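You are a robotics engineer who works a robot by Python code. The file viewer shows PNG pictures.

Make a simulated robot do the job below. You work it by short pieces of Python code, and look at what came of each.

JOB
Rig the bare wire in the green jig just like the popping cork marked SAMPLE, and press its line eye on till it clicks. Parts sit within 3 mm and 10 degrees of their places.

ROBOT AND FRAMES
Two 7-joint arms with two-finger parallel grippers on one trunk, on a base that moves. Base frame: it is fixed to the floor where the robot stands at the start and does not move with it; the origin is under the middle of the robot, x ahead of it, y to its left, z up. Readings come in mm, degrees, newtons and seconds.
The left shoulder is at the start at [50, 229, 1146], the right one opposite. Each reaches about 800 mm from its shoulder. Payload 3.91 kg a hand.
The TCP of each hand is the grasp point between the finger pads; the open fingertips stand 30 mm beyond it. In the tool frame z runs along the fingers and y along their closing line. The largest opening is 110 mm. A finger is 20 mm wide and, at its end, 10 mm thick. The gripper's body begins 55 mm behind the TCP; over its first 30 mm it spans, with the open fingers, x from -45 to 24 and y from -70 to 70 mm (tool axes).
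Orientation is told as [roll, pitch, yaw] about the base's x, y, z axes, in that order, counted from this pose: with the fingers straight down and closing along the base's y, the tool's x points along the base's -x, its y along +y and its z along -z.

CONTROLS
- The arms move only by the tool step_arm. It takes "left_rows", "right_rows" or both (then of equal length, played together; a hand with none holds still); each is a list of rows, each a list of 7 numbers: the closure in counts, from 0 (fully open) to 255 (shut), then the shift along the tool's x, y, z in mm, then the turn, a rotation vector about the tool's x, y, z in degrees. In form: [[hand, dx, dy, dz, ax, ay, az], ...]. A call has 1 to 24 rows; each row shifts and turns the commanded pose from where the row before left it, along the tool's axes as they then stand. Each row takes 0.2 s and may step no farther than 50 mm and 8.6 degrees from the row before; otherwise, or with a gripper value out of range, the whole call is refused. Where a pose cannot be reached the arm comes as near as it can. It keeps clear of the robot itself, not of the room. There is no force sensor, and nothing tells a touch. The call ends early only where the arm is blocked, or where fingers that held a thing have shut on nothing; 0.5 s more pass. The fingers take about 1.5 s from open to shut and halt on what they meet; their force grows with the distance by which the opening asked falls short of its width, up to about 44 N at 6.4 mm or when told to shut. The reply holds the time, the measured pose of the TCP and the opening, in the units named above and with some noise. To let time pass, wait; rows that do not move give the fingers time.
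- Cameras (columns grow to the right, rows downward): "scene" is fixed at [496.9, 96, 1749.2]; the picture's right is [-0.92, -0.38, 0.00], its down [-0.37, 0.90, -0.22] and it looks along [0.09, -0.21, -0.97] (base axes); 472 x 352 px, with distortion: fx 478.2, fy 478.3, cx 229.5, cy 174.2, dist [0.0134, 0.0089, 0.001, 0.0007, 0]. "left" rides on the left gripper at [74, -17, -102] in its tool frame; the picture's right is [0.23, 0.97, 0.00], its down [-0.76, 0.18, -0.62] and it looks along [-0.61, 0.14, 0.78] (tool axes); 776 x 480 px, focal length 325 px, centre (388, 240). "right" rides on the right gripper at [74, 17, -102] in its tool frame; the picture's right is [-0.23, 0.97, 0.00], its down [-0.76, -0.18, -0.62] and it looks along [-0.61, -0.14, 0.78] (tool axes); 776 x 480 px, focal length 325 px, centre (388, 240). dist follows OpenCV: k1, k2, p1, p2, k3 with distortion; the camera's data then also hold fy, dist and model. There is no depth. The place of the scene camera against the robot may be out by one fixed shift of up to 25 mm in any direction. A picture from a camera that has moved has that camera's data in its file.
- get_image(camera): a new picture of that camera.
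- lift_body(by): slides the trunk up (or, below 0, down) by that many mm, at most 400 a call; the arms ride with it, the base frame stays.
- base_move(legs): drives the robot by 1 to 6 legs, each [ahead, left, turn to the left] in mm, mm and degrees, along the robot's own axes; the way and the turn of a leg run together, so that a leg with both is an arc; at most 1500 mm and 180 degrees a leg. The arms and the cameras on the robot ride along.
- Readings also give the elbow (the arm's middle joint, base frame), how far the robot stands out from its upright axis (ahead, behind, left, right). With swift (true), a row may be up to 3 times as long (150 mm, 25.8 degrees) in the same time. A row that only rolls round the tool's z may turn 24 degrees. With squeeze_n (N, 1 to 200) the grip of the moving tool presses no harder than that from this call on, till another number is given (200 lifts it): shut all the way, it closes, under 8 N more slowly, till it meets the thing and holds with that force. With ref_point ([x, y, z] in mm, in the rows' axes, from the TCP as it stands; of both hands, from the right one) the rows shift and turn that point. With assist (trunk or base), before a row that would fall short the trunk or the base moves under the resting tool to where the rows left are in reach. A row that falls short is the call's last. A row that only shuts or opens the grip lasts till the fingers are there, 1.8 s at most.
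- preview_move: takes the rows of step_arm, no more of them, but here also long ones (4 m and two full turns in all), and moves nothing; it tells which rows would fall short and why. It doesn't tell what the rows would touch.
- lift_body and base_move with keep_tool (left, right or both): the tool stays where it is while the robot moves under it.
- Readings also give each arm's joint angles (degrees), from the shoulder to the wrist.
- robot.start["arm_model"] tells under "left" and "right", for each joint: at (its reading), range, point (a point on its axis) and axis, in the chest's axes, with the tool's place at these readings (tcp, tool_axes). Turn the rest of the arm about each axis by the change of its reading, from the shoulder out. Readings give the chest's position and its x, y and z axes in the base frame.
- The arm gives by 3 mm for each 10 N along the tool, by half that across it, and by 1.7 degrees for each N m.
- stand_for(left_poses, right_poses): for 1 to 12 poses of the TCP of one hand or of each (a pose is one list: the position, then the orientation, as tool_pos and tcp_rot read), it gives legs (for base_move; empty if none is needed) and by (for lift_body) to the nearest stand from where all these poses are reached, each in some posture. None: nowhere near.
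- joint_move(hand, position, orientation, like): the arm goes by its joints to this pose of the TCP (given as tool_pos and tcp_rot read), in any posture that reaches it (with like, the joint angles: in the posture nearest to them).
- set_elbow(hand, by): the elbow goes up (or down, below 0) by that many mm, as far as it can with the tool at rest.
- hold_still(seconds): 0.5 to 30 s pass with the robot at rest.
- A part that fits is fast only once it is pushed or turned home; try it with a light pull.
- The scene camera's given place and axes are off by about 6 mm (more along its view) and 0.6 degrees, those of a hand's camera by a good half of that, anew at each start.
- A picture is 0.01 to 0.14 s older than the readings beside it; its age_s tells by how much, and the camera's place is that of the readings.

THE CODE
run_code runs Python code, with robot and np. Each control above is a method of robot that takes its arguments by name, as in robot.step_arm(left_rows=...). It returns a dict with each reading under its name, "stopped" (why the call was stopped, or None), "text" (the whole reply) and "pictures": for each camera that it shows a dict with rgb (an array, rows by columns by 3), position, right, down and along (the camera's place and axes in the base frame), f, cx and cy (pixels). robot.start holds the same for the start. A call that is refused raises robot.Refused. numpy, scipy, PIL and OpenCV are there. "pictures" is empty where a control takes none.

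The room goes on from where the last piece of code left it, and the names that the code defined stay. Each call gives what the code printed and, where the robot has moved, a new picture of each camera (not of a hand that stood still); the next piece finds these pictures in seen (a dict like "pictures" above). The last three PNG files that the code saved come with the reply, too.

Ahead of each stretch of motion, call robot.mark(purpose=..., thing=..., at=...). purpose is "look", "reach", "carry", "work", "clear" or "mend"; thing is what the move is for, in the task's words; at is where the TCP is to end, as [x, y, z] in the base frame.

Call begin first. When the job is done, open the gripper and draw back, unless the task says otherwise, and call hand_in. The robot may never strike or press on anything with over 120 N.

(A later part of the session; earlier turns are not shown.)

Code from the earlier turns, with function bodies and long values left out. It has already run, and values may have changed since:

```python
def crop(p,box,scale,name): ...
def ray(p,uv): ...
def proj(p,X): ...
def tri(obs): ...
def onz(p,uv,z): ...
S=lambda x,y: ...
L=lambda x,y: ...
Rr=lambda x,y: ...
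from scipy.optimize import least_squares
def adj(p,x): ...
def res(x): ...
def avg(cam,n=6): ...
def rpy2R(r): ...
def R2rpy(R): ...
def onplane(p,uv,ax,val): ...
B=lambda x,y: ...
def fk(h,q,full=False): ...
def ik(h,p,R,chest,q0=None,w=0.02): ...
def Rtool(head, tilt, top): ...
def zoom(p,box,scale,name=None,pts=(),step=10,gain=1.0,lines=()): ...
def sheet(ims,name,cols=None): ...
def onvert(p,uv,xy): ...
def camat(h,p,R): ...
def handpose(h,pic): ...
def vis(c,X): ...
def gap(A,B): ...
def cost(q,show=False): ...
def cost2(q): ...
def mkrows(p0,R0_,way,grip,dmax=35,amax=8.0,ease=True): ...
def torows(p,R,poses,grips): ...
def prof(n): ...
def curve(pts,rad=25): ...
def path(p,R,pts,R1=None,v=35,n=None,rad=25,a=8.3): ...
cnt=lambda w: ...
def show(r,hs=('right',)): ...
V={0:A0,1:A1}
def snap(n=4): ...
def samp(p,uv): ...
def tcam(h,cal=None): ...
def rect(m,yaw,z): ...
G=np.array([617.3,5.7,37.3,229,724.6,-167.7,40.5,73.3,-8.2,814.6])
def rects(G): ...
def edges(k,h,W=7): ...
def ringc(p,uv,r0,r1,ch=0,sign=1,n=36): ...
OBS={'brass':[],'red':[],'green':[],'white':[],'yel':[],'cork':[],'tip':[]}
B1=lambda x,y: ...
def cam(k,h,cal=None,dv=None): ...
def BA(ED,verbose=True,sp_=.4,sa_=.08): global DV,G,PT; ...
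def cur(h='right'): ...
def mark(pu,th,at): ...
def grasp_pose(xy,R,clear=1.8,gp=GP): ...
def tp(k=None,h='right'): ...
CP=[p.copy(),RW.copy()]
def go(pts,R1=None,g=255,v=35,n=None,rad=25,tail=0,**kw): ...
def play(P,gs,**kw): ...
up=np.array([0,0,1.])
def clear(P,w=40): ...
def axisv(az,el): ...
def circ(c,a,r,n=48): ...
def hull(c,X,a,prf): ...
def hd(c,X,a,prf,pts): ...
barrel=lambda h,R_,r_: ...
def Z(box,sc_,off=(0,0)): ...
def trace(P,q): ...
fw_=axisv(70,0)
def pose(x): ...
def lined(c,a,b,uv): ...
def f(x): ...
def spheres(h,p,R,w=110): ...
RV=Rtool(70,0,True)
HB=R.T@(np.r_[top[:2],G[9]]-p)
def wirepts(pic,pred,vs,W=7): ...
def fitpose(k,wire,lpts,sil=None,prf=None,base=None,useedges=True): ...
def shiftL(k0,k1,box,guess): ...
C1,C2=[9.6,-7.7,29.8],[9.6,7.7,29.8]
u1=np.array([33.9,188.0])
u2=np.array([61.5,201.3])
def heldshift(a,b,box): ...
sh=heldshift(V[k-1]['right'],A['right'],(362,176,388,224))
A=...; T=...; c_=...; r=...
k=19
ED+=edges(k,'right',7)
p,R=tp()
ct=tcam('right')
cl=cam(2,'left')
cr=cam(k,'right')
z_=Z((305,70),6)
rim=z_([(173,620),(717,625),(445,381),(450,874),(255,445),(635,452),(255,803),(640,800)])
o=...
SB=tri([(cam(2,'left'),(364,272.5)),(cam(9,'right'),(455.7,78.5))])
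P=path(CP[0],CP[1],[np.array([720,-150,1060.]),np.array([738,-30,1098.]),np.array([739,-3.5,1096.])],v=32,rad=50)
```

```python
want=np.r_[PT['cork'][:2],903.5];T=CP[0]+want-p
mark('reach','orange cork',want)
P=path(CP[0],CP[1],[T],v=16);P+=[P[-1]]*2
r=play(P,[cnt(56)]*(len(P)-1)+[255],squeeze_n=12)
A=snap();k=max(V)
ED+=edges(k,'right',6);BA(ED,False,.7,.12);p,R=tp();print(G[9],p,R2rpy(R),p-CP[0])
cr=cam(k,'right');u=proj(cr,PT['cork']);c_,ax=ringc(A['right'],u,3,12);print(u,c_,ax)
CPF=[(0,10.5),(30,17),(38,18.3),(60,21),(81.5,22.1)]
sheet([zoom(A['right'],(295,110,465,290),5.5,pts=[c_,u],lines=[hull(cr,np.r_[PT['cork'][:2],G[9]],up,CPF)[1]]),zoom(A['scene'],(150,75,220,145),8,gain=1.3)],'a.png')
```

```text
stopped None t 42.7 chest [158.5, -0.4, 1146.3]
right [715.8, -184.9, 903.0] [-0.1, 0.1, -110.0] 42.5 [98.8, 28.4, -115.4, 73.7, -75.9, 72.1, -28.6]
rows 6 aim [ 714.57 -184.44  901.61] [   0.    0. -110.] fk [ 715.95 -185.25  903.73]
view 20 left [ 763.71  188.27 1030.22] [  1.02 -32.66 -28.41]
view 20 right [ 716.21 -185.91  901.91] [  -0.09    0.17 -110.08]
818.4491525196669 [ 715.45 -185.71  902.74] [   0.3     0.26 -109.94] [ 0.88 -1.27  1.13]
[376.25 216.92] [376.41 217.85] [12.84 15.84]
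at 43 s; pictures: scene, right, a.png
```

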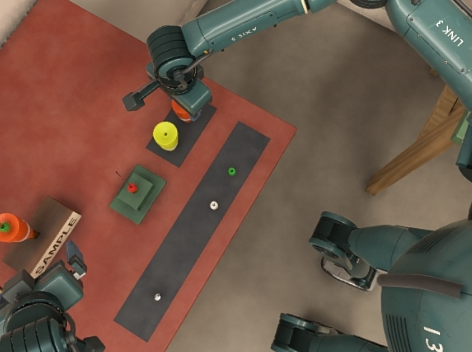

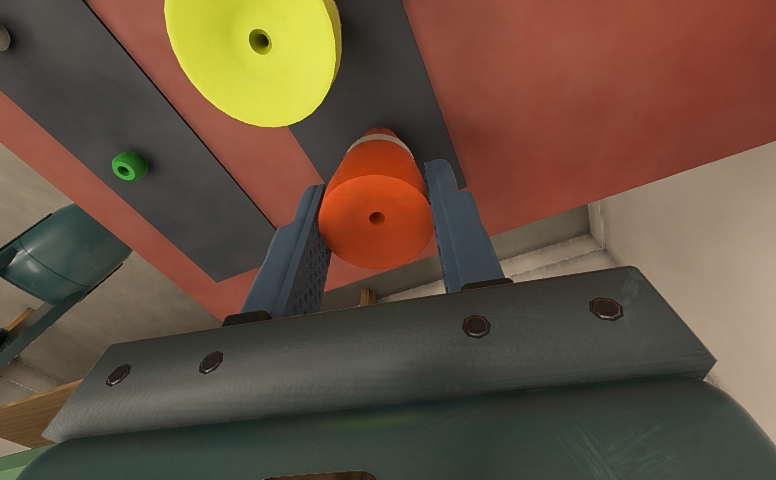

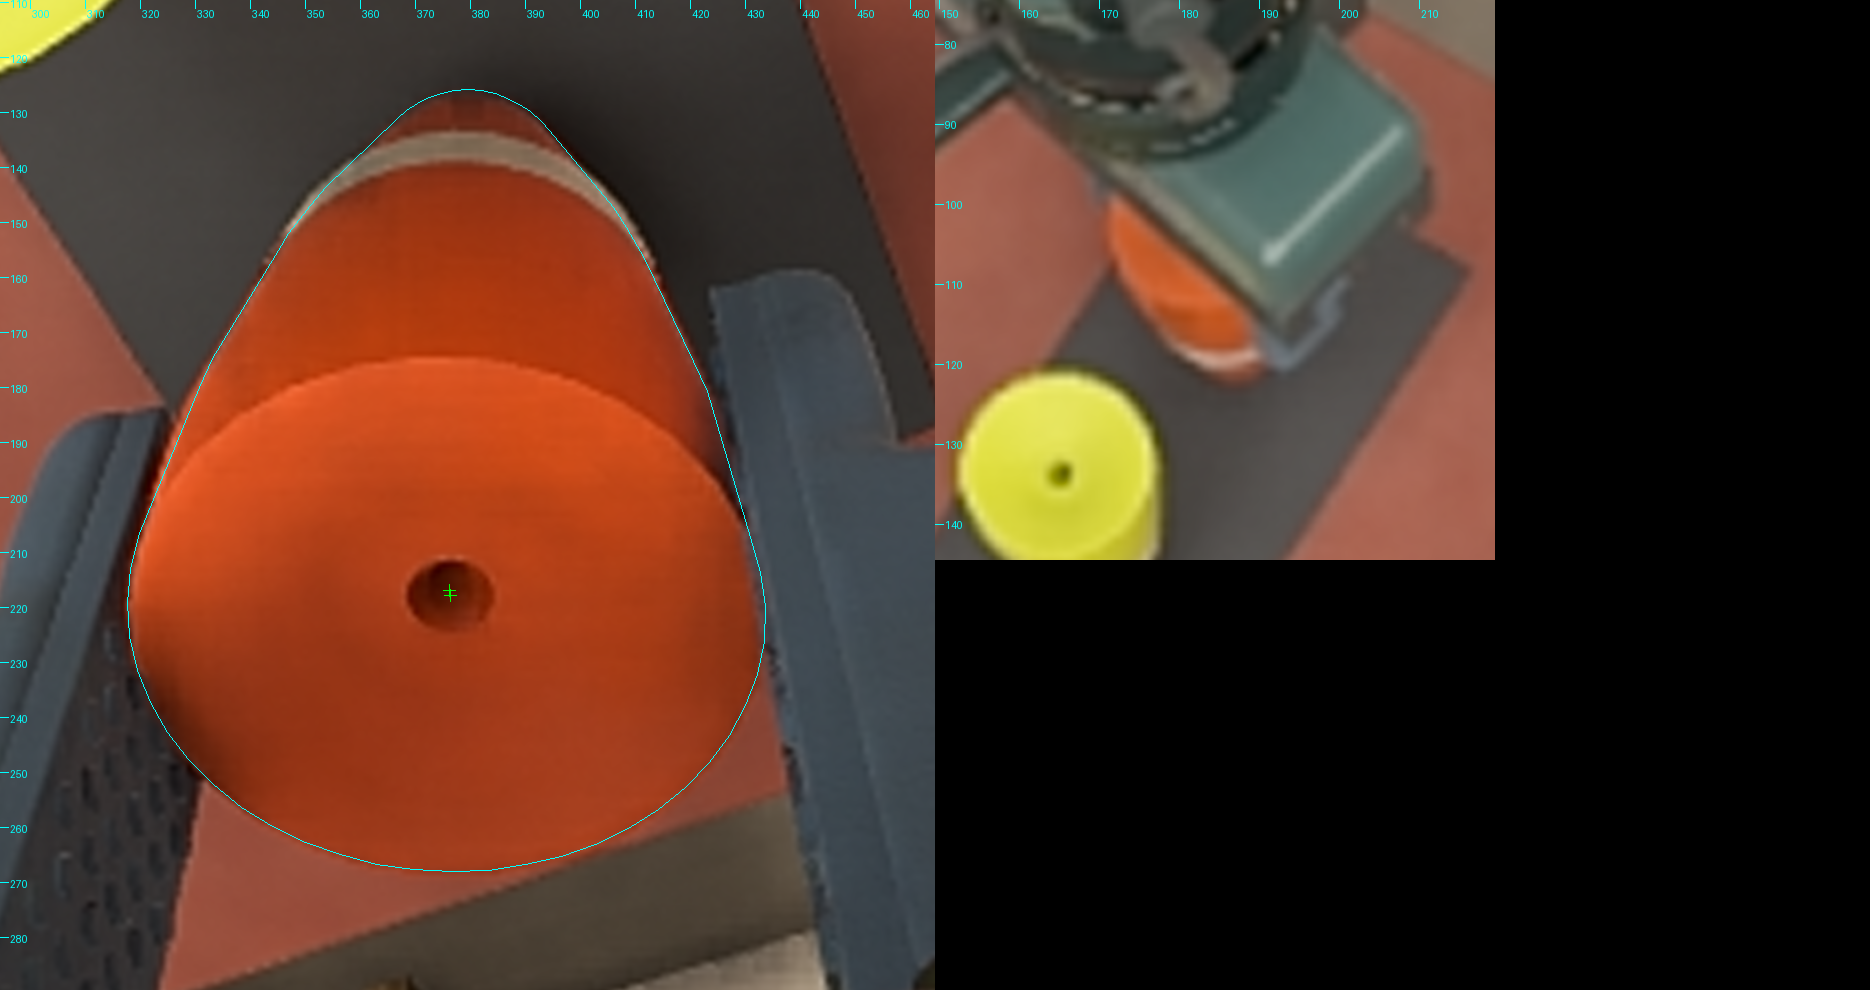

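```python
top=onz(cr,c_,PT['cork'][2]);HT=R.T@(top-p);HB=R.T@(np.r_[PT['cork'][:2],G[9]]-p);print(HT,HB)
OFF=np.array([.7,0,2.])
T=PT['tip']+7*up-RV@HB-OFF
mark('carry','orange cork',T)
r=go([CP[0]+95*up,np.r_[733,-55,T[2]+2],T],v=32,rad=45)
A=snap();k=max(V);p,R=tp();cr=cam(k,'right')
print(ringc(A['right'],c_,3,12),c_)
sheet([zoom(A['right'],(310,80,450,280),5,pts=[proj(cr,PT['tip']),proj(cr,p+R@HB)],gain=1.1),zoom(A['left'],(-10,150,70,275),8,pts=[proj(cl,PT['tip']),proj(cl,p+R@HB)],lines=[hull(cl,p+R@HB,up,CPF)[1]],gain=1.1)],'a.png')
```

```text
[ 0.46 -0.12  8.77] [ 0.56 -0.45 84.29]
stopped None t 45.4 chest [158.5, -0.4, 1146.6]
right [740.8, -3.0, 1098.2] [-0.2, 0.1, -110.0] 42.5 [109.6, -6.3, -105.4, 33.7, -64.6, 96.8, -31.1]
rows 11 aim [ 738.98   -4.37 1094.91] [   0.    0. -110.] fk [ 740.65   -3.46 1098.41]
view 21 left [ 763.72  188.17 1030.33] [  1.03 -32.66 -28.43]
view 21 right [ 740.29   -5.08 1097.26] [  -0.2     0.08 -109.97]
(array([376.41, 217.88]), array([12.96, 15.81])) [376.41 217.85]
at 45 s; pictures: scene, right, a.png
```

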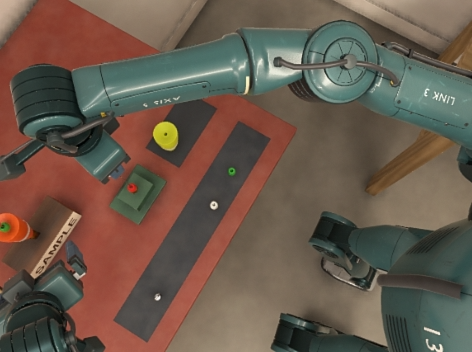

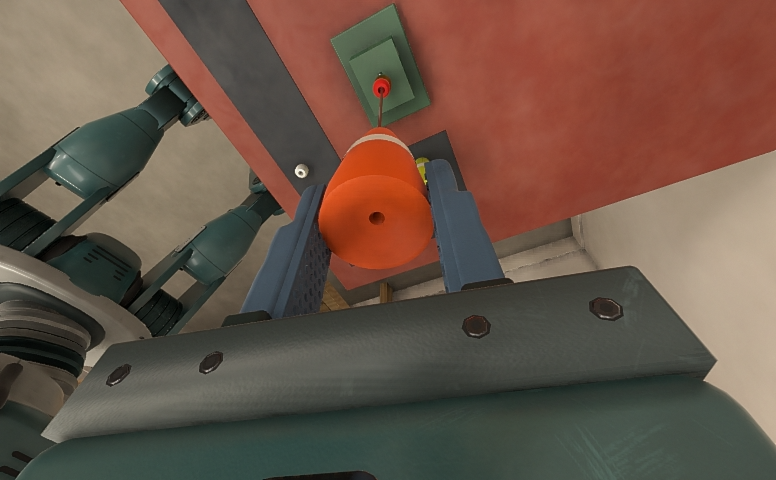

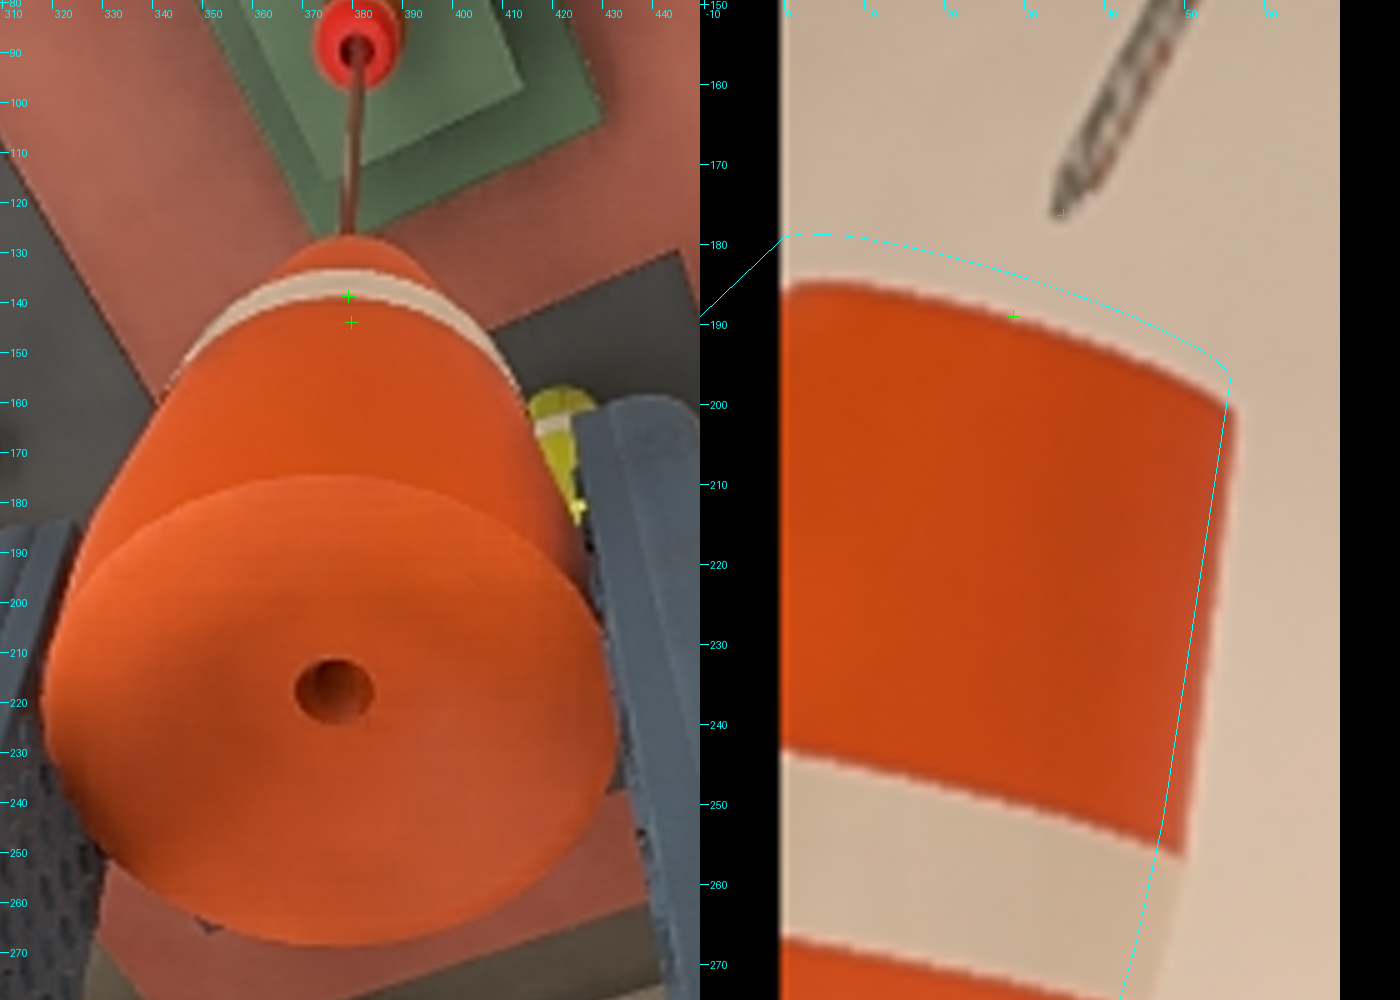

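```python
def edgept(pic,uv,n,W=4,chn=1):
    n=np.array(n,float)/np.linalg.norm(n);ts=np.arange(-W,W+.01,.1);f=samp(pic,np.array(uv)+ts[:,None]*n)[:,chn]
    g=np.convolve(np.abs(np.gradient(f)),np.hanning(15),'same');return np.array(uv)+n*ts[np.argmax(g)]
def corkfit(k,g0):
    A=V[k];p0,R=A['right']['hp']
    z_=Z((-10,150),8,(700,0));bp=z_([(795,283),(830,279),(875,283),(920,290),(1013,316),(1100,347),(1180,380),(1225,403)])+g0
    bp=np.array([edgept(A['left'],u,(-.3,1)) for u in bp]);sp=np.array([edgept(A['left'],u,(1,.1)) for u in z_([(1236,440),(1228,520),(1210,660),(1190,820)])+g0])
    z_=Z((310,80),5);rp=np.array([edgept(A['right'],u,u-np.array([379.5,143]),3,0) for u in z_([(305,252),(325,240),(350,235),(375,239),(398,251)])])
    wp_=wirepts(A['right'],proj(cam(k,'right'),[PT['foot'],PT['tip']]),[103,108,116,121],5)
    def f(x):
        b=PT['tip']+x[:3];p=p0+x[4:7];tl=lambda X:R.T@(X-p)
        return np.r_[hd(cl,b,up,[(0,x[3])],bp)/.4,hd(cl,b,up,[(0,x[3]),(28,x[3]+28*x[7])],sp)/.4,hd(ct,tl(b),np.array([0,0,1.]),[(0,x[3])],rp)/.4,lined(ct,tl(PT['tip']),tl(PT['foot']),wp_[:,:2])/.4,x[4:7]/1.2,(tl(b)-HB)/1.0,(x[3]-10.5)/.5]
    o=least_squares(f,[.5,.5,8,10.5,.1,.1,.1,.25],diff_step=1e-3);print(o.x,np.round(o.fun,1),np.sqrt(np.diag(np.linalg.inv(o.jac.T@o.jac))));return o.x
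x=corkfit(21,np.zeros(2))
```

```text
[ 1.61 -0.4   9.95 10.62  1.2   0.33  1.37  0.23] [ 0.3  0.1 -0.7 -0.5 -0.5  0.4  0.6 -0.1 -0.2  0.3  0.2 -0.2 -0.2  0.   0.5 -0.2 -0.3 -0.5 -0.1  0.3  0.3  1.   0.3  1.1 -0.2  0.1 -1.2  0.2] [0.16 0.35 0.13 0.16 0.21 0.29 0.73 0.01]
at 45 s; pictures: none, as the robot has not moved
```

```python
d=np.array([-1.2,.35,-7.5]);T=CP[0]+d
mark('carry','orange cork',T)
r=go([T],v=3.5)
A=snap();k=max(V)
g0=proj(cl,PT['tip']+x[:3]+d)-proj(cl,PT['tip']+x[:3])
x2=corkfit(k,g0)
sheet([zoom(A['right'],(340,80,420,170),8,lines=[proj(ct,[HB,HB+[0,0,60]])],gain=1.1),zoom(A['left'],(-10,150,70,240),8,pts=[proj(cl,PT['tip'])],lines=[hull(cl,PT['tip']+[0,0,x2[2]],up,[(0,10.6),(28,17.05)])[1]],gain=1.1)],'a.png')
```

```text
stopped None t 46.4 chest [158.5, -0.4, 1146.6]
right [738.4, -3.1, 1090.9] [-0.1, 0.1, -110.0] 42.5 [109.2, -5.3, -105.6, 36.2, -64.8, 95.5, -29.9]
rows 4 aim [ 737.78   -4.02 1087.41] [   0.    0. -110.] fk [ 739.41   -3.25 1090.02]
view 22 left [ 763.71  188.37 1030.22] [  1.01 -32.66 -28.41]
view 22 right [ 740.36   -4.45 1089.32] [  -0.16    0.1  -109.99]
[ 0.34  0.19  1.87 10.5  -0.21  0.22  1.43  0.23] [ 0.4 -1.   0.2  0.4  0.1  0.2 -0.6  0.1 -0.3  0.3  0.5 -0.4 -0.2  0.   0.5 -0.2 -0.2 -0.4  0.   0.1  0.4 -0.2  0.2  1.2 -0.2  0.1 -1.   0. ] [0.15 0.35 0.14 0.15 0.21 0.3  0.73 0.01]
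at 46 s; pictures: scene, right, a.png
```

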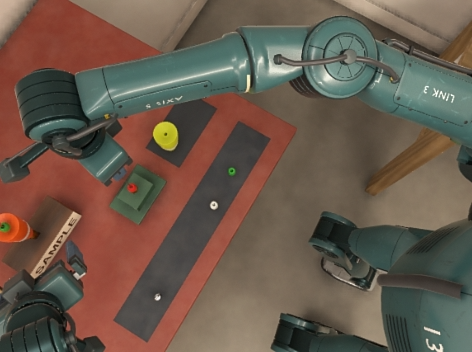

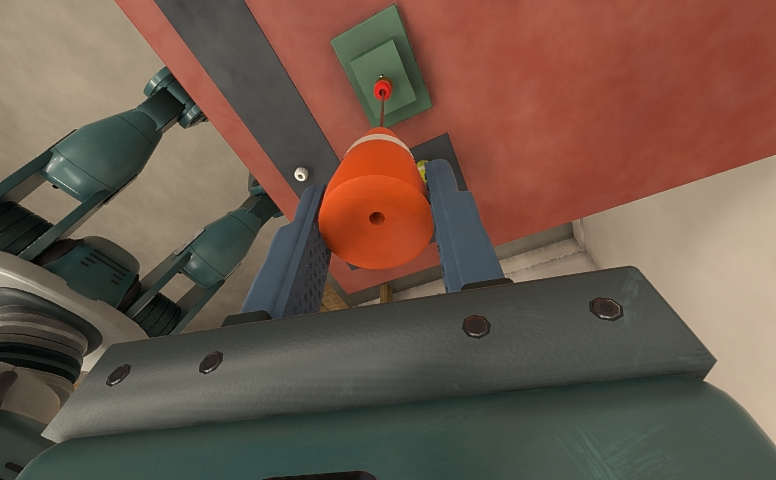

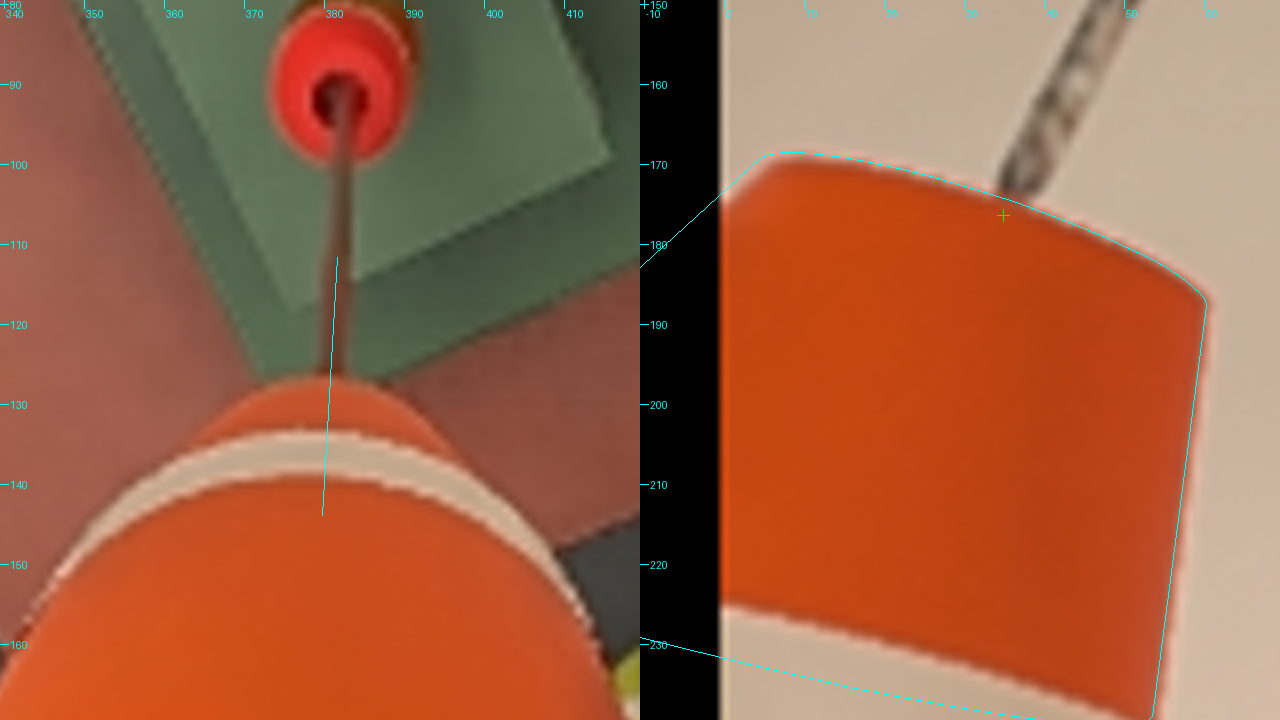

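```python
c0=np.array([376.41,217.87]);z0=CP[0][2]
mark('carry','orange cork',CP[0]-114*up)
for d,v in(([-.2,-.1,-10],4),([-.4,0,-52],13),([-.4,0,-52],13)):
    r=go([CP[0]+d],v=v)
    A=snap(3);c1,_=ringc(A['right'],c0,3,12);print('shift',c1-c0,r['right_tool_pos'][2]-CP[0][2])
    if r['stopped'] or np.linalg.norm(c1-c0)>1.0 or r['right_tool_pos'][2]-CP[0][2]>5.5: break
sheet([zoom(A['right'],(300,90,460,310),4,gain=1.1),zoom(A['left'],(0,0,200,220),4,gain=1.1)],'a.png')
```

```text
stopped None t 47.5 chest [158.5, -0.4, 1146.6]
right [739.9, -3.3, 1079.7] [-0.1, 0.1, -110.0] 42.5 [108.6, -4.3, -105.8, 38.5, -65.1, 94.2, -28.8]
rows 4 aim [ 737.58   -4.12 1077.41] [   0.    0. -110.] fk [ 738.44   -3.86 1080.16]
view 23 left [ 763.71  188.36 1030.23] [  1.01 -32.66 -28.42]
view 23 right [ 738.3    -4.27 1079.13] [  -0.08    0.07 -109.97]
shift [0.06 0.07] 2.286102107032548
stopped None t 49.1 chest [158.5, -0.5, 1146.6]
right [738.3, -3.5, 1028.4] [-0.1, 0.1, -110.0] 42.5 [104.4, -2.2, -107.2, 44.0, -67.2, 88.4, -26.2]
rows 6 aim [ 737.18   -4.12 1025.41] [   0.    0. -110.] fk [ 738.81   -3.98 1027.52]
view 24 left [ 763.71  188.27 1030.22] [  1.02 -32.66 -28.42]
view 24 right [ 738.81   -5.12 1027.4 ] [  -0.1     0.1  -109.94]
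shift [0.06 0.06] 2.9861021070325933
stopped None t 50.7 chest [158.1, 0.2, 1146.7]
right [737.6, -1.9, 975.5] [-0.1, 0.1, -110.0] 42.5 [100.9, -1.9, -111.1, 46.3, -67.1, 82.5, -25.3]
rows 6 aim [736.78  -4.12 973.41] [   0.    0. -110.] fk [738.33  -2.84 977.09]
view 25 left [ 763.82  188.26 1030.33] [  1.02 -32.66 -28.42]
view 25 right [738.85  -4.96 975.05] [  -0.08    0.14 -109.94]
shift [ 0.17 -0.12] 2.0861021070325023
at 51 s; pictures: scene, right, a.png
```

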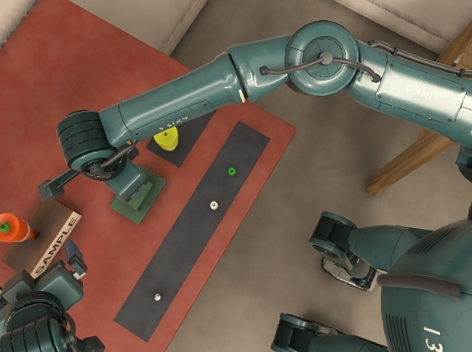

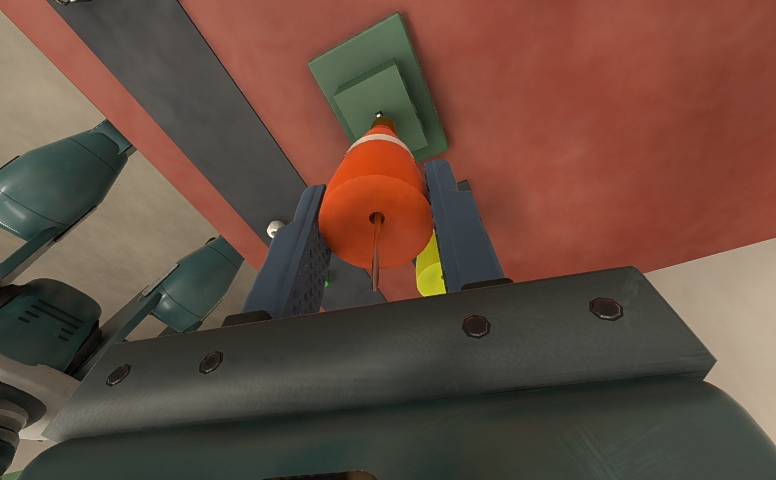

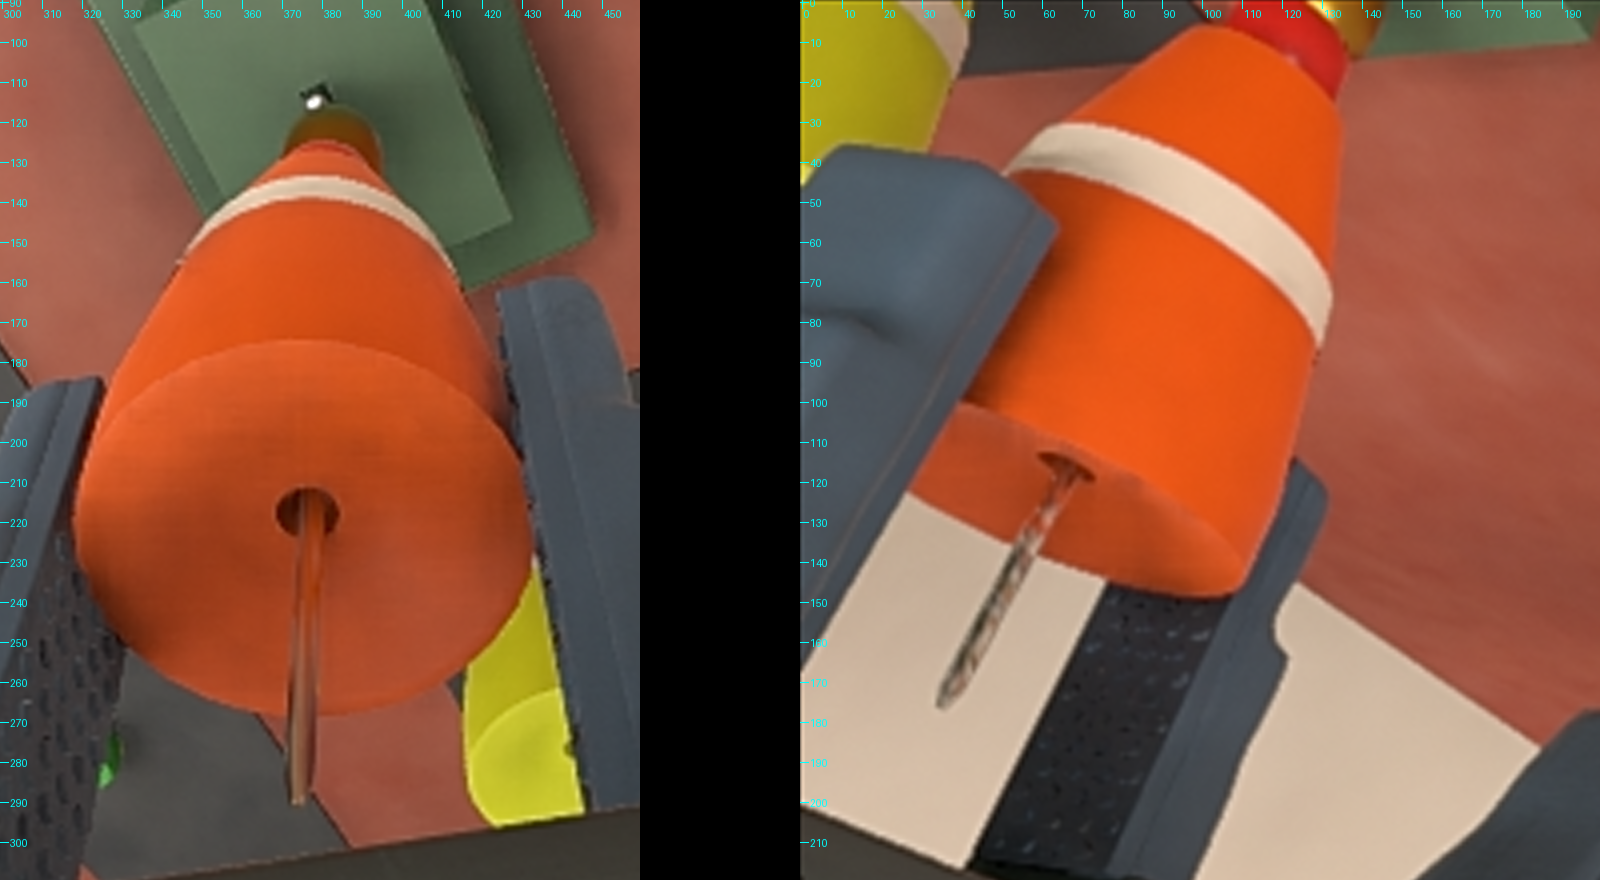

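```python
OFF=np.array([.8,-.9,1.6])
T=np.r_[PT['green'][:2],G[9]+30+20]-OFF
P=path(CP[0],CP[1],[CP[0]-55*fw_+4*up,np.array([640,-105,965.]),T+[2,0,25],T],v=32,rad=28)
CORKS=np.array([(x,y,z,22) for x,y,zs in((721.8,-117.1,(850,870,888)),(739.3,-3.7,(920,940,958))) for z in zs],float)
gs=[cnt(60)]*3+[cnt(30)]*(len(P)-3);cc_=clear(P,60);print(cc_)
if min(cc_[0])>15:
    mark('clear','orange cork',CP[0])
    r=play([(CP[0],CP[1])],[cnt(60)])
    mark('reach','green bead',T)
    r=play(P,gs)
    A=snap();k=max(V)
    cr=cam(k,'right');u=proj(cr,PT['green']);c_,ax=ringc(A['right'],u,2.5,9.5,1);print(u,c_,ax)
    sheet([zoom(A['right'],(u[0]-30,u[1]-30,u[0]+30,u[1]+30),9,pts=[c_],gain=1.3),zoom(A['scene'],(95,150,165,220),8,gain=1.1)],'a.png')
```

```text
[[23.0, 38.0, 54.0, 52.0, 59.0, 64.0, 68.0, 79.0, 86.0, 87.0], [6.0, 23.0, 43.0, 33.0, 33.0, 36.0, 43.0, 58.0, 61.0, 55.0], [70.0, 90.0, 106.0, 120.0, 137.0, 149.0, 156.0, 165.0, 171.0, 174.0]]
stopped None t 51.3 chest [158.1, 0.2, 1146.7]
right [737.5, -1.9, 975.4] [-0.1, 0.1, -110.0] 59.7 [100.9, -1.9, -111.1, 46.4, -67.1, 82.5, -25.3]
rows 1 aim [736.78  -4.12 973.41] [   0.    0. -110.] fk [737.88  -2.55 976.88]
stopped None t 53.8 chest [158.4, -0.1, 1146.6]
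right [588.4, -113.4, 870.9] [-0.2, 0.0, -109.9] 33.0 [102.5, 28.0, -121.9, 103.9, -84.5, 62.5, 1.3]
rows 10 aim [ 587.74 -113.31  866.85] [   0.    0. -110.] fk [ 588.77 -113.07  870.1 ]
view 26 left [ 763.71  188.27 1030.22] [  1.02 -32.66 -28.42]
view 26 right [ 590.57 -114.33  870.29] [  -0.15    0.05 -109.87]
[375.29 185.18] [379.12 185.28] [11.15 13.45]
at 54 s; pictures: scene, right, a.png
```

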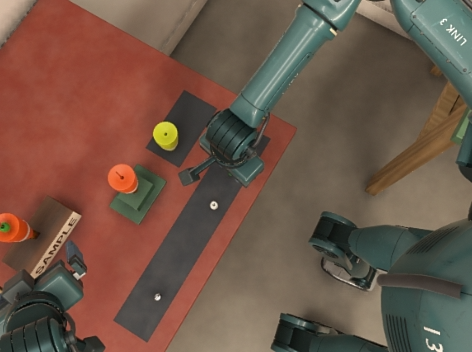

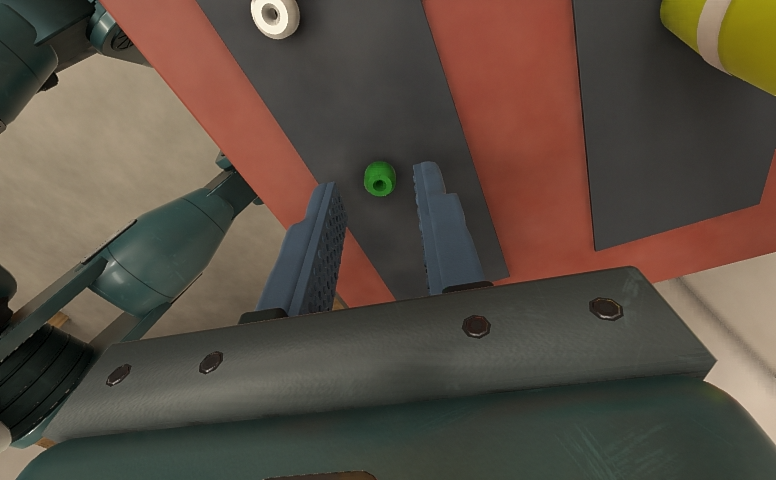

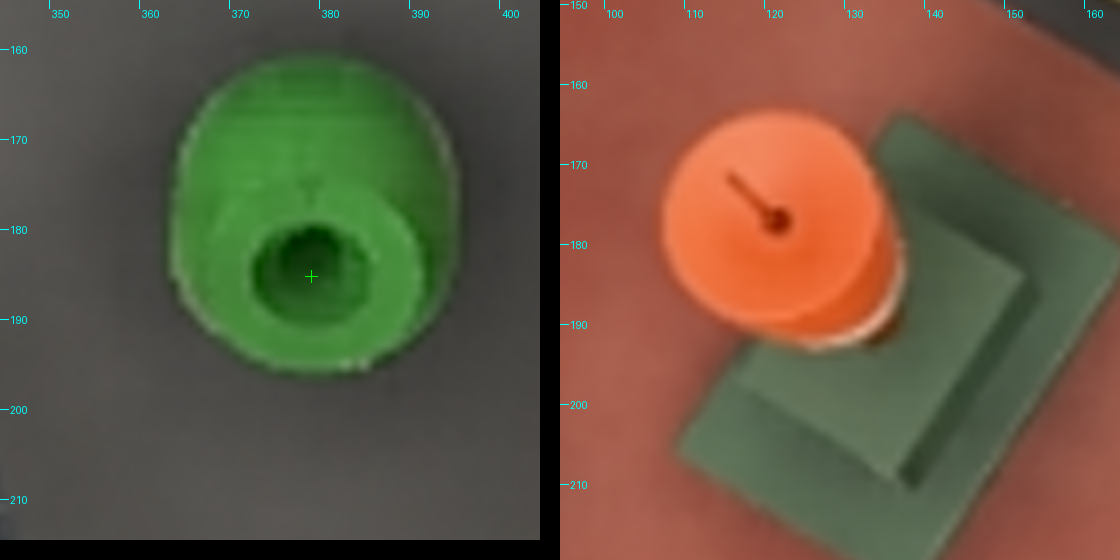

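```python
OBS['green'].append((k,'right',c_));ED+=edges(k,'right',7);BA(ED,False,.7,.12);p,R=tp();print(G[9],p,R2rpy(R),p-CP[0],PT['green'],PT['tip'])
ct=tcam('right');cl=cam(2,'left');cs=cam(0,'scene')
want=np.r_[PT['green'][:2],G[9]+31.5];dd=want-p;dd[:2]*=.7;T=CP[0]+dd;print(dd)
mark('reach','green bead',want)
P=path(CP[0],CP[1],[T],v=10);P+=[P[-1]]*2
r=play(P,[cnt(30)]*(len(P)-1)+[255],squeeze_n=10)
A=snap();k=max(V);kg=k
ED+=edges(k,'right',6);BA(ED,False,.7,.12);p,R=tp();print(G[9],p,R2rpy(R),p-CP[0])
ct=tcam('right');cl=cam(2,'left');cs=cam(0,'scene')
cr=cam(k,'right');u=proj(cr,PT['green']);c_,ax=ringc(A['right'],u,2.5,10.5,1);print(u,c_,ax)
c0=c_.copy();top=onz(cr,c_,PT['green'][2]);HT=R.T@(top-p);HB=R.T@(np.r_[top[:2],G[9]]-p);print(HT,HB)
T=PT['tip']+6*up-RV@HB-np.array([1.0,.2,2.])
if 12<r['right_width']<16 and np.linalg.norm(u-c_)<5:
    mark('carry','green bead',T)
    r=go([CP[0]+15*up],v=8)
    pic=avg('right',3);c1,_=ringc(pic,c0,2.5,10.5,1);print('creep',c1-c0)
    sheet([zoom(q,(335,160,425,240),8,gain=1.3,pts=[c_]) for q in(A['right'],pic)],'a.png')
```

```text
818.4822298140125 [ 589.29 -113.75  869.24] [  -0.35   -0.01 -109.86] [ 1.55 -0.44  2.39] [ 588.84 -114.23  832.21] [ 739.59   -3.65 1005.6 ]
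[ -0.31  -0.34 -19.26]
stopped None t 56.3 chest [158.1, -0.0, 1146.6]
right [589.5, -112.7, 852.3] [0.0, 0.0, -110.1] 13.8 [100.3, 27.3, -122.8, 102.9, -86.6, 60.8, 2.2]
rows 5 aim [ 587.43 -113.65  847.59] [   0.    0. -110.] fk [ 588.42 -112.61  851.35]
view 27 left [ 763.43  188.46 1030.48] [  1.03 -32.68 -28.42]
view 27 right [ 588.48 -114.29  850.78] [   0.08    0.   -110.1 ]
818.6295508443988 [ 589.27 -114.16  850.63] [  -0.03    0.01 -110.02] [ 1.85 -0.51  3.04]
[376.73 206.67] [376.92 207.27] [11.1  13.64]
[-0.57 -0.46 18.27] [-0.57 -0.45 32.  ]
stopped None t 57.4 chest [158.4, -0.2, 1146.6]
right [589.1, -113.4, 866.9] [0.1, 0.1, -110.1] 13.7 [102.7, 27.7, -122.9, 103.9, -84.7, 61.3, 1.7]
rows 3 aim [ 587.43 -113.65  862.59] [   0.    0. -110.] fk [ 589.09 -113.43  866.45]
creep [-0.15  0.05]
at 57 s; pictures: scene, right, a.png
```

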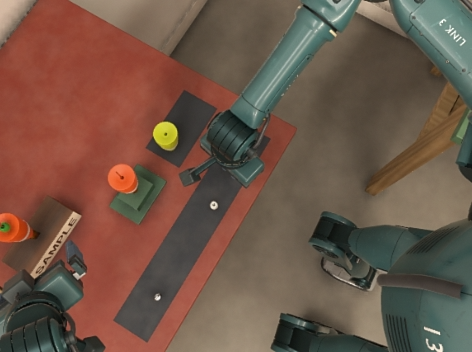

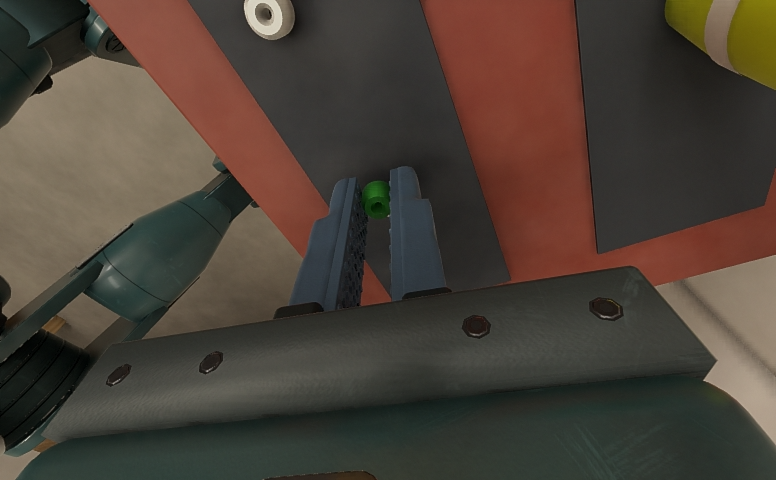

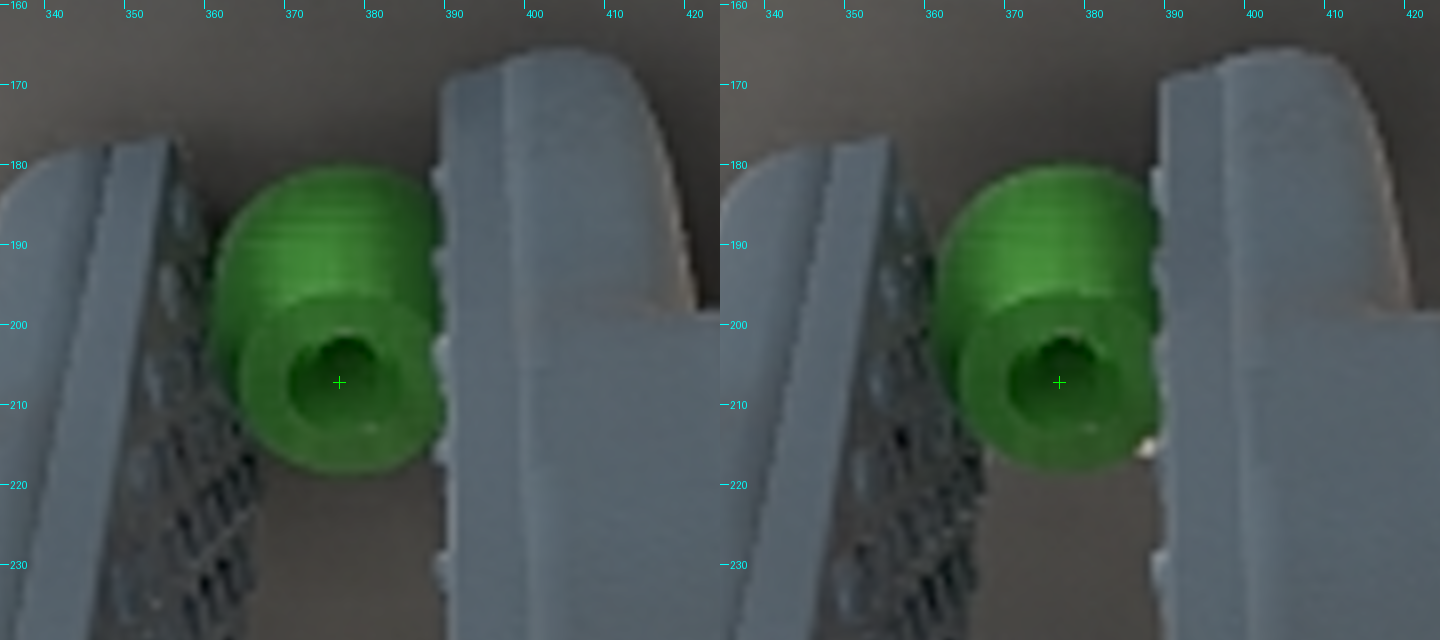

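```python
T=np.array([738.7,-3.6,1040.5])
way=[np.array([600,-108,960.]),np.r_[690,-42,T[2]+6],T]
P=path(CP[0],RV,way,v=30,rad=45);cc_=clear(P,14);print(cc_)
if min(cc_[0][:-3])>20:
    mark('carry','green bead',T)
    r=go(way,v=30,rad=45)
    A=snap();k=max(V);pp,R=tp()
    u1n=u1+shiftL(15,k,(18,178,31,200),proj(cl,T+[.6,0,1.8]+R@C1)-u1);u2n=u2+shiftL(15,k,(50,194,78,218),proj(cl,T+[.6,0,1.8]+R@C2)-u2);print(u1n,u2n)
    wp_=wirepts(A['right'],proj(ct,[R.T@(PT[n]-pp) for n in('foot','tip')]),[164,168,172,175],6.5);print(wp_)
    p,R=fitpose(k,wp_,[(C1,u1n),(C2,u2n)])
    print(ringc(A['right'],c0,2.5,9,1)[0]-c0)
    sheet([zoom(A['right'],(340,120,410,230),8,lines=[proj(ct,[HB,HB+[0,0,60]])],gain=1.3),zoom(A['left'],(0,140,80,250),8,pts=[u1n,u2n,proj(cl,PT['tip'])],lines=[hull(cl,np.r_[PT['tip'][:2],(p+R@HB)[2]+8.2],up,barrel(13.6,7.3,5.5))[1]],gain=1.3)],'a.png')
```

```text
[[86.0, 82.0, 83.0, 85.0, 86.0, 89.0, 88.0, 66.0, 43.0, 20.0, 6.0, 6.0], [59.0, 75.0, 81.0, 80.0, 80.0, 83.0, 72.0, 59.0, 48.0, 37.0, 30.0, 29.0], [171.0, 166.0, 162.0, 154.0, 140.0, 122.0, 107.0, 95.0, 85.0, 76.0, 70.0, 69.0]]
stopped None t 60.2 chest [158.4, -0.1, 1146.2]
right [741.4, -3.4, 1042.3] [-0.1, 0.0, -110.1] 13.7 [105.9, -3.6, -108.4, 41.1, -65.0, 89.9, -27.9]
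rows 12 aim [ 738.7   -3.6 1040.5] [   0.    0. -110.] fk [ 740.79   -3.22 1041.75]
view 28 left [ 763.82  188.17 1030.34] [  1.03 -32.66 -28.43]
view 28 right [ 741.47   -4.14 1042.33] [  -0.12   -0.07 -110.03]
[ 33.57 180.93] [ 63.62 196.14]
[[375.26 164.     4.5 ]
 [375.02 168.     4.8 ]
 [374.73 172.     4.8 ]
 [374.36 175.     4.7 ]]
dx [-0.6  -1.6  -1.4   0.03 -0.11  0.07] res [-0.   0.1  0.1 -0.1  1.6  1.4 -2.4 -0.5  2.4  0.3 -0.3  0.  -1.1  1.4]
hand [ 740.87   -5.73 1040.93] [  -0.02   -0.01 -109.96] minus cmd [ 2.17 -2.13  0.43] bottom-tip [ 0.72 -2.44  3.22]
[0.88 0.28]
at 60 s; pictures: scene, right, a.png
```

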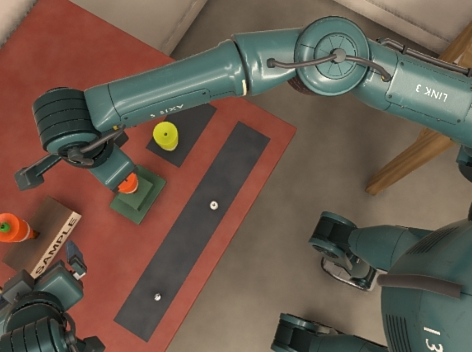

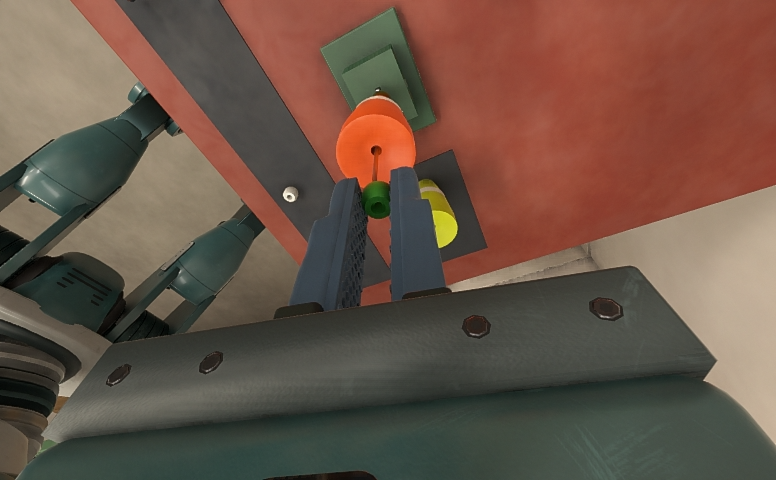

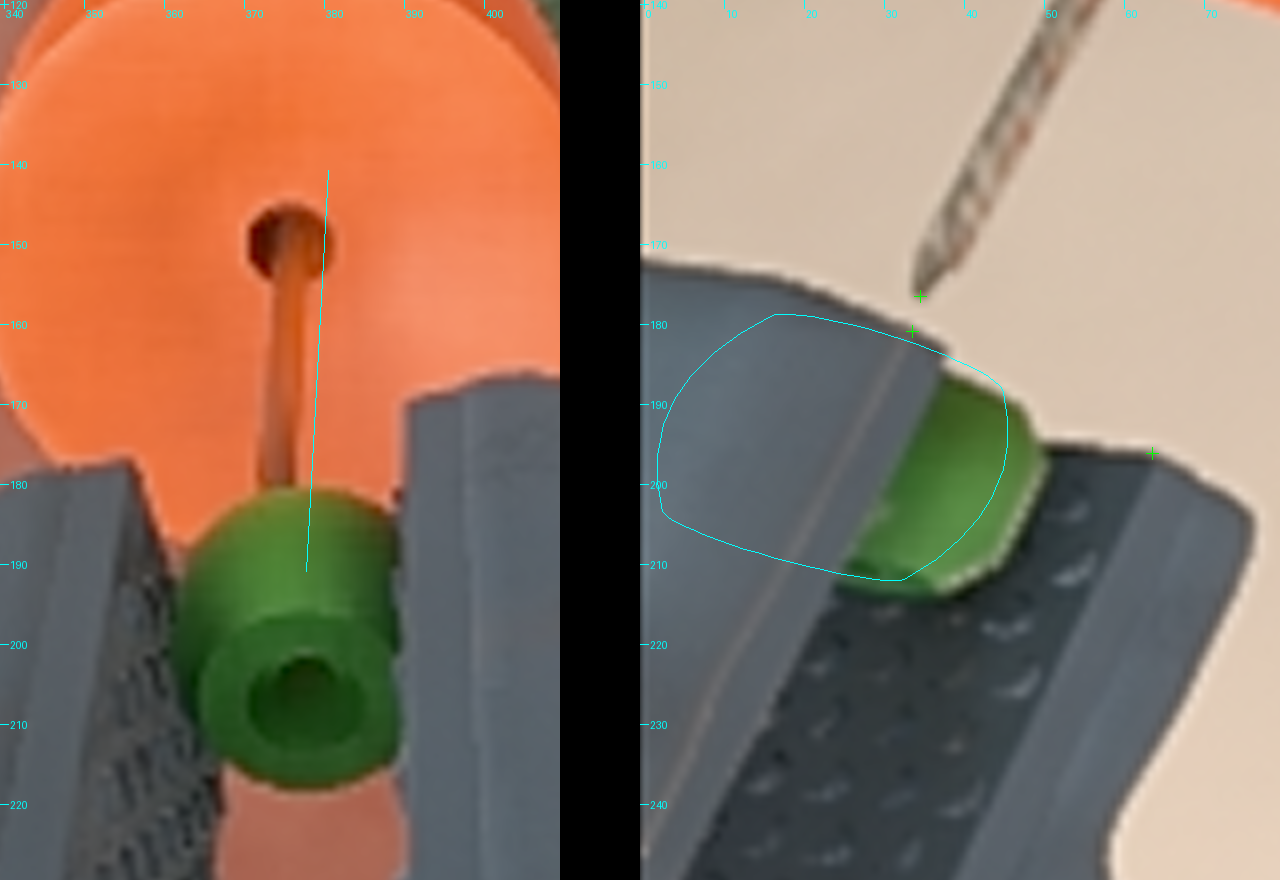

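```python
p,R=fitpose(k,wp_,[([9.6,-7.55,29.8],(38.0,182.4)),([9.6,7.55,29.8],u2n)])
d=np.array([-1.65,0.1,-2.0]);T=CP[0]+d
mark('carry','green bead',T)
r=go([T],n=2)
A=snap();k=max(V);pp,R=tp()
u2m=u2n+shiftL(k-1,k,(52,189,80,213),(-2.5,-4));print(u2m)
wp_=wirepts(A['right'],proj(ct,[HB+[0,0,60],HB]),[164,168,172,175],6.5);print(wp_)
p,R=fitpose(k,wp_,[([9.6,-7.55,29.8],np.array((38.0,182.4))+1.1*(u2m-u2n)),([9.6,7.55,29.8],u2m)])
sheet([zoom(A['right'],(340,120,410,230),8,lines=[proj(ct,[HB,HB+[0,0,60]])],gain=1.3),zoom(A['left'],(0,140,80,250),8,pts=[u2m,proj(cl,PT['tip'])],lines=[hull(cl,np.r_[PT['tip'][:2],(p+R@HB)[2]+8.2],up,barrel(13.6,7.3,5.5))[1]],gain=1.3)],'a.png')
```

```text
dx [ 0.08 -0.79 -1.34 -0.05 -0.01  0.02] res [-0.   0.1  0.2 -0.1 -0.5  0.5  0.  -0.   2.4  0.6 -0.3 -0.2 -0.9  2.6]
hand [ 741.55   -4.93 1040.99] [  -0.09   -0.12 -110.01] minus cmd [ 2.85 -1.33  0.49] bottom-tip [ 1.34 -1.68  3.28]
stopped None t 60.8 chest [158.4, -0.1, 1146.2]
right [739.3, -3.1, 1040.7] [0.0, 0.0, -110.1] 13.7 [106.1, -3.0, -108.4, 42.8, -65.1, 89.3, -26.9]
rows 2 aim [ 737.05   -3.5  1038.5 ] [   0.    0. -110.] fk [ 738.3    -2.41 1040.51]
view 29 left [ 763.71  188.35 1030.22] [  1.01 -32.66 -28.42]
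view 29 right [ 739.05   -3.42 1040.28] [   0.09   -0.08 -110.09]
[ 61.52 192.  ]
[[378.98 164.     4.8 ]
 [378.66 168.     4.6 ]
 [378.19 172.     4.5 ]
 [378.02 175.     4.9 ]]
dx [ 0.54 -0.85 -0.83 -0.03  0.03  0.04] res [ 0.4  0.2 -0.3 -0.3 -0.7  0.4  0.1  0.   1.5  0.9 -0.3 -0.  -1.1  2.4]
hand [ 739.59   -4.28 1039.44] [   0.07   -0.11 -110.05] minus cmd [ 2.54 -0.78  0.94] bottom-tip [-0.53 -1.06  1.73]
at 61 s; pictures: scene, a.png
```

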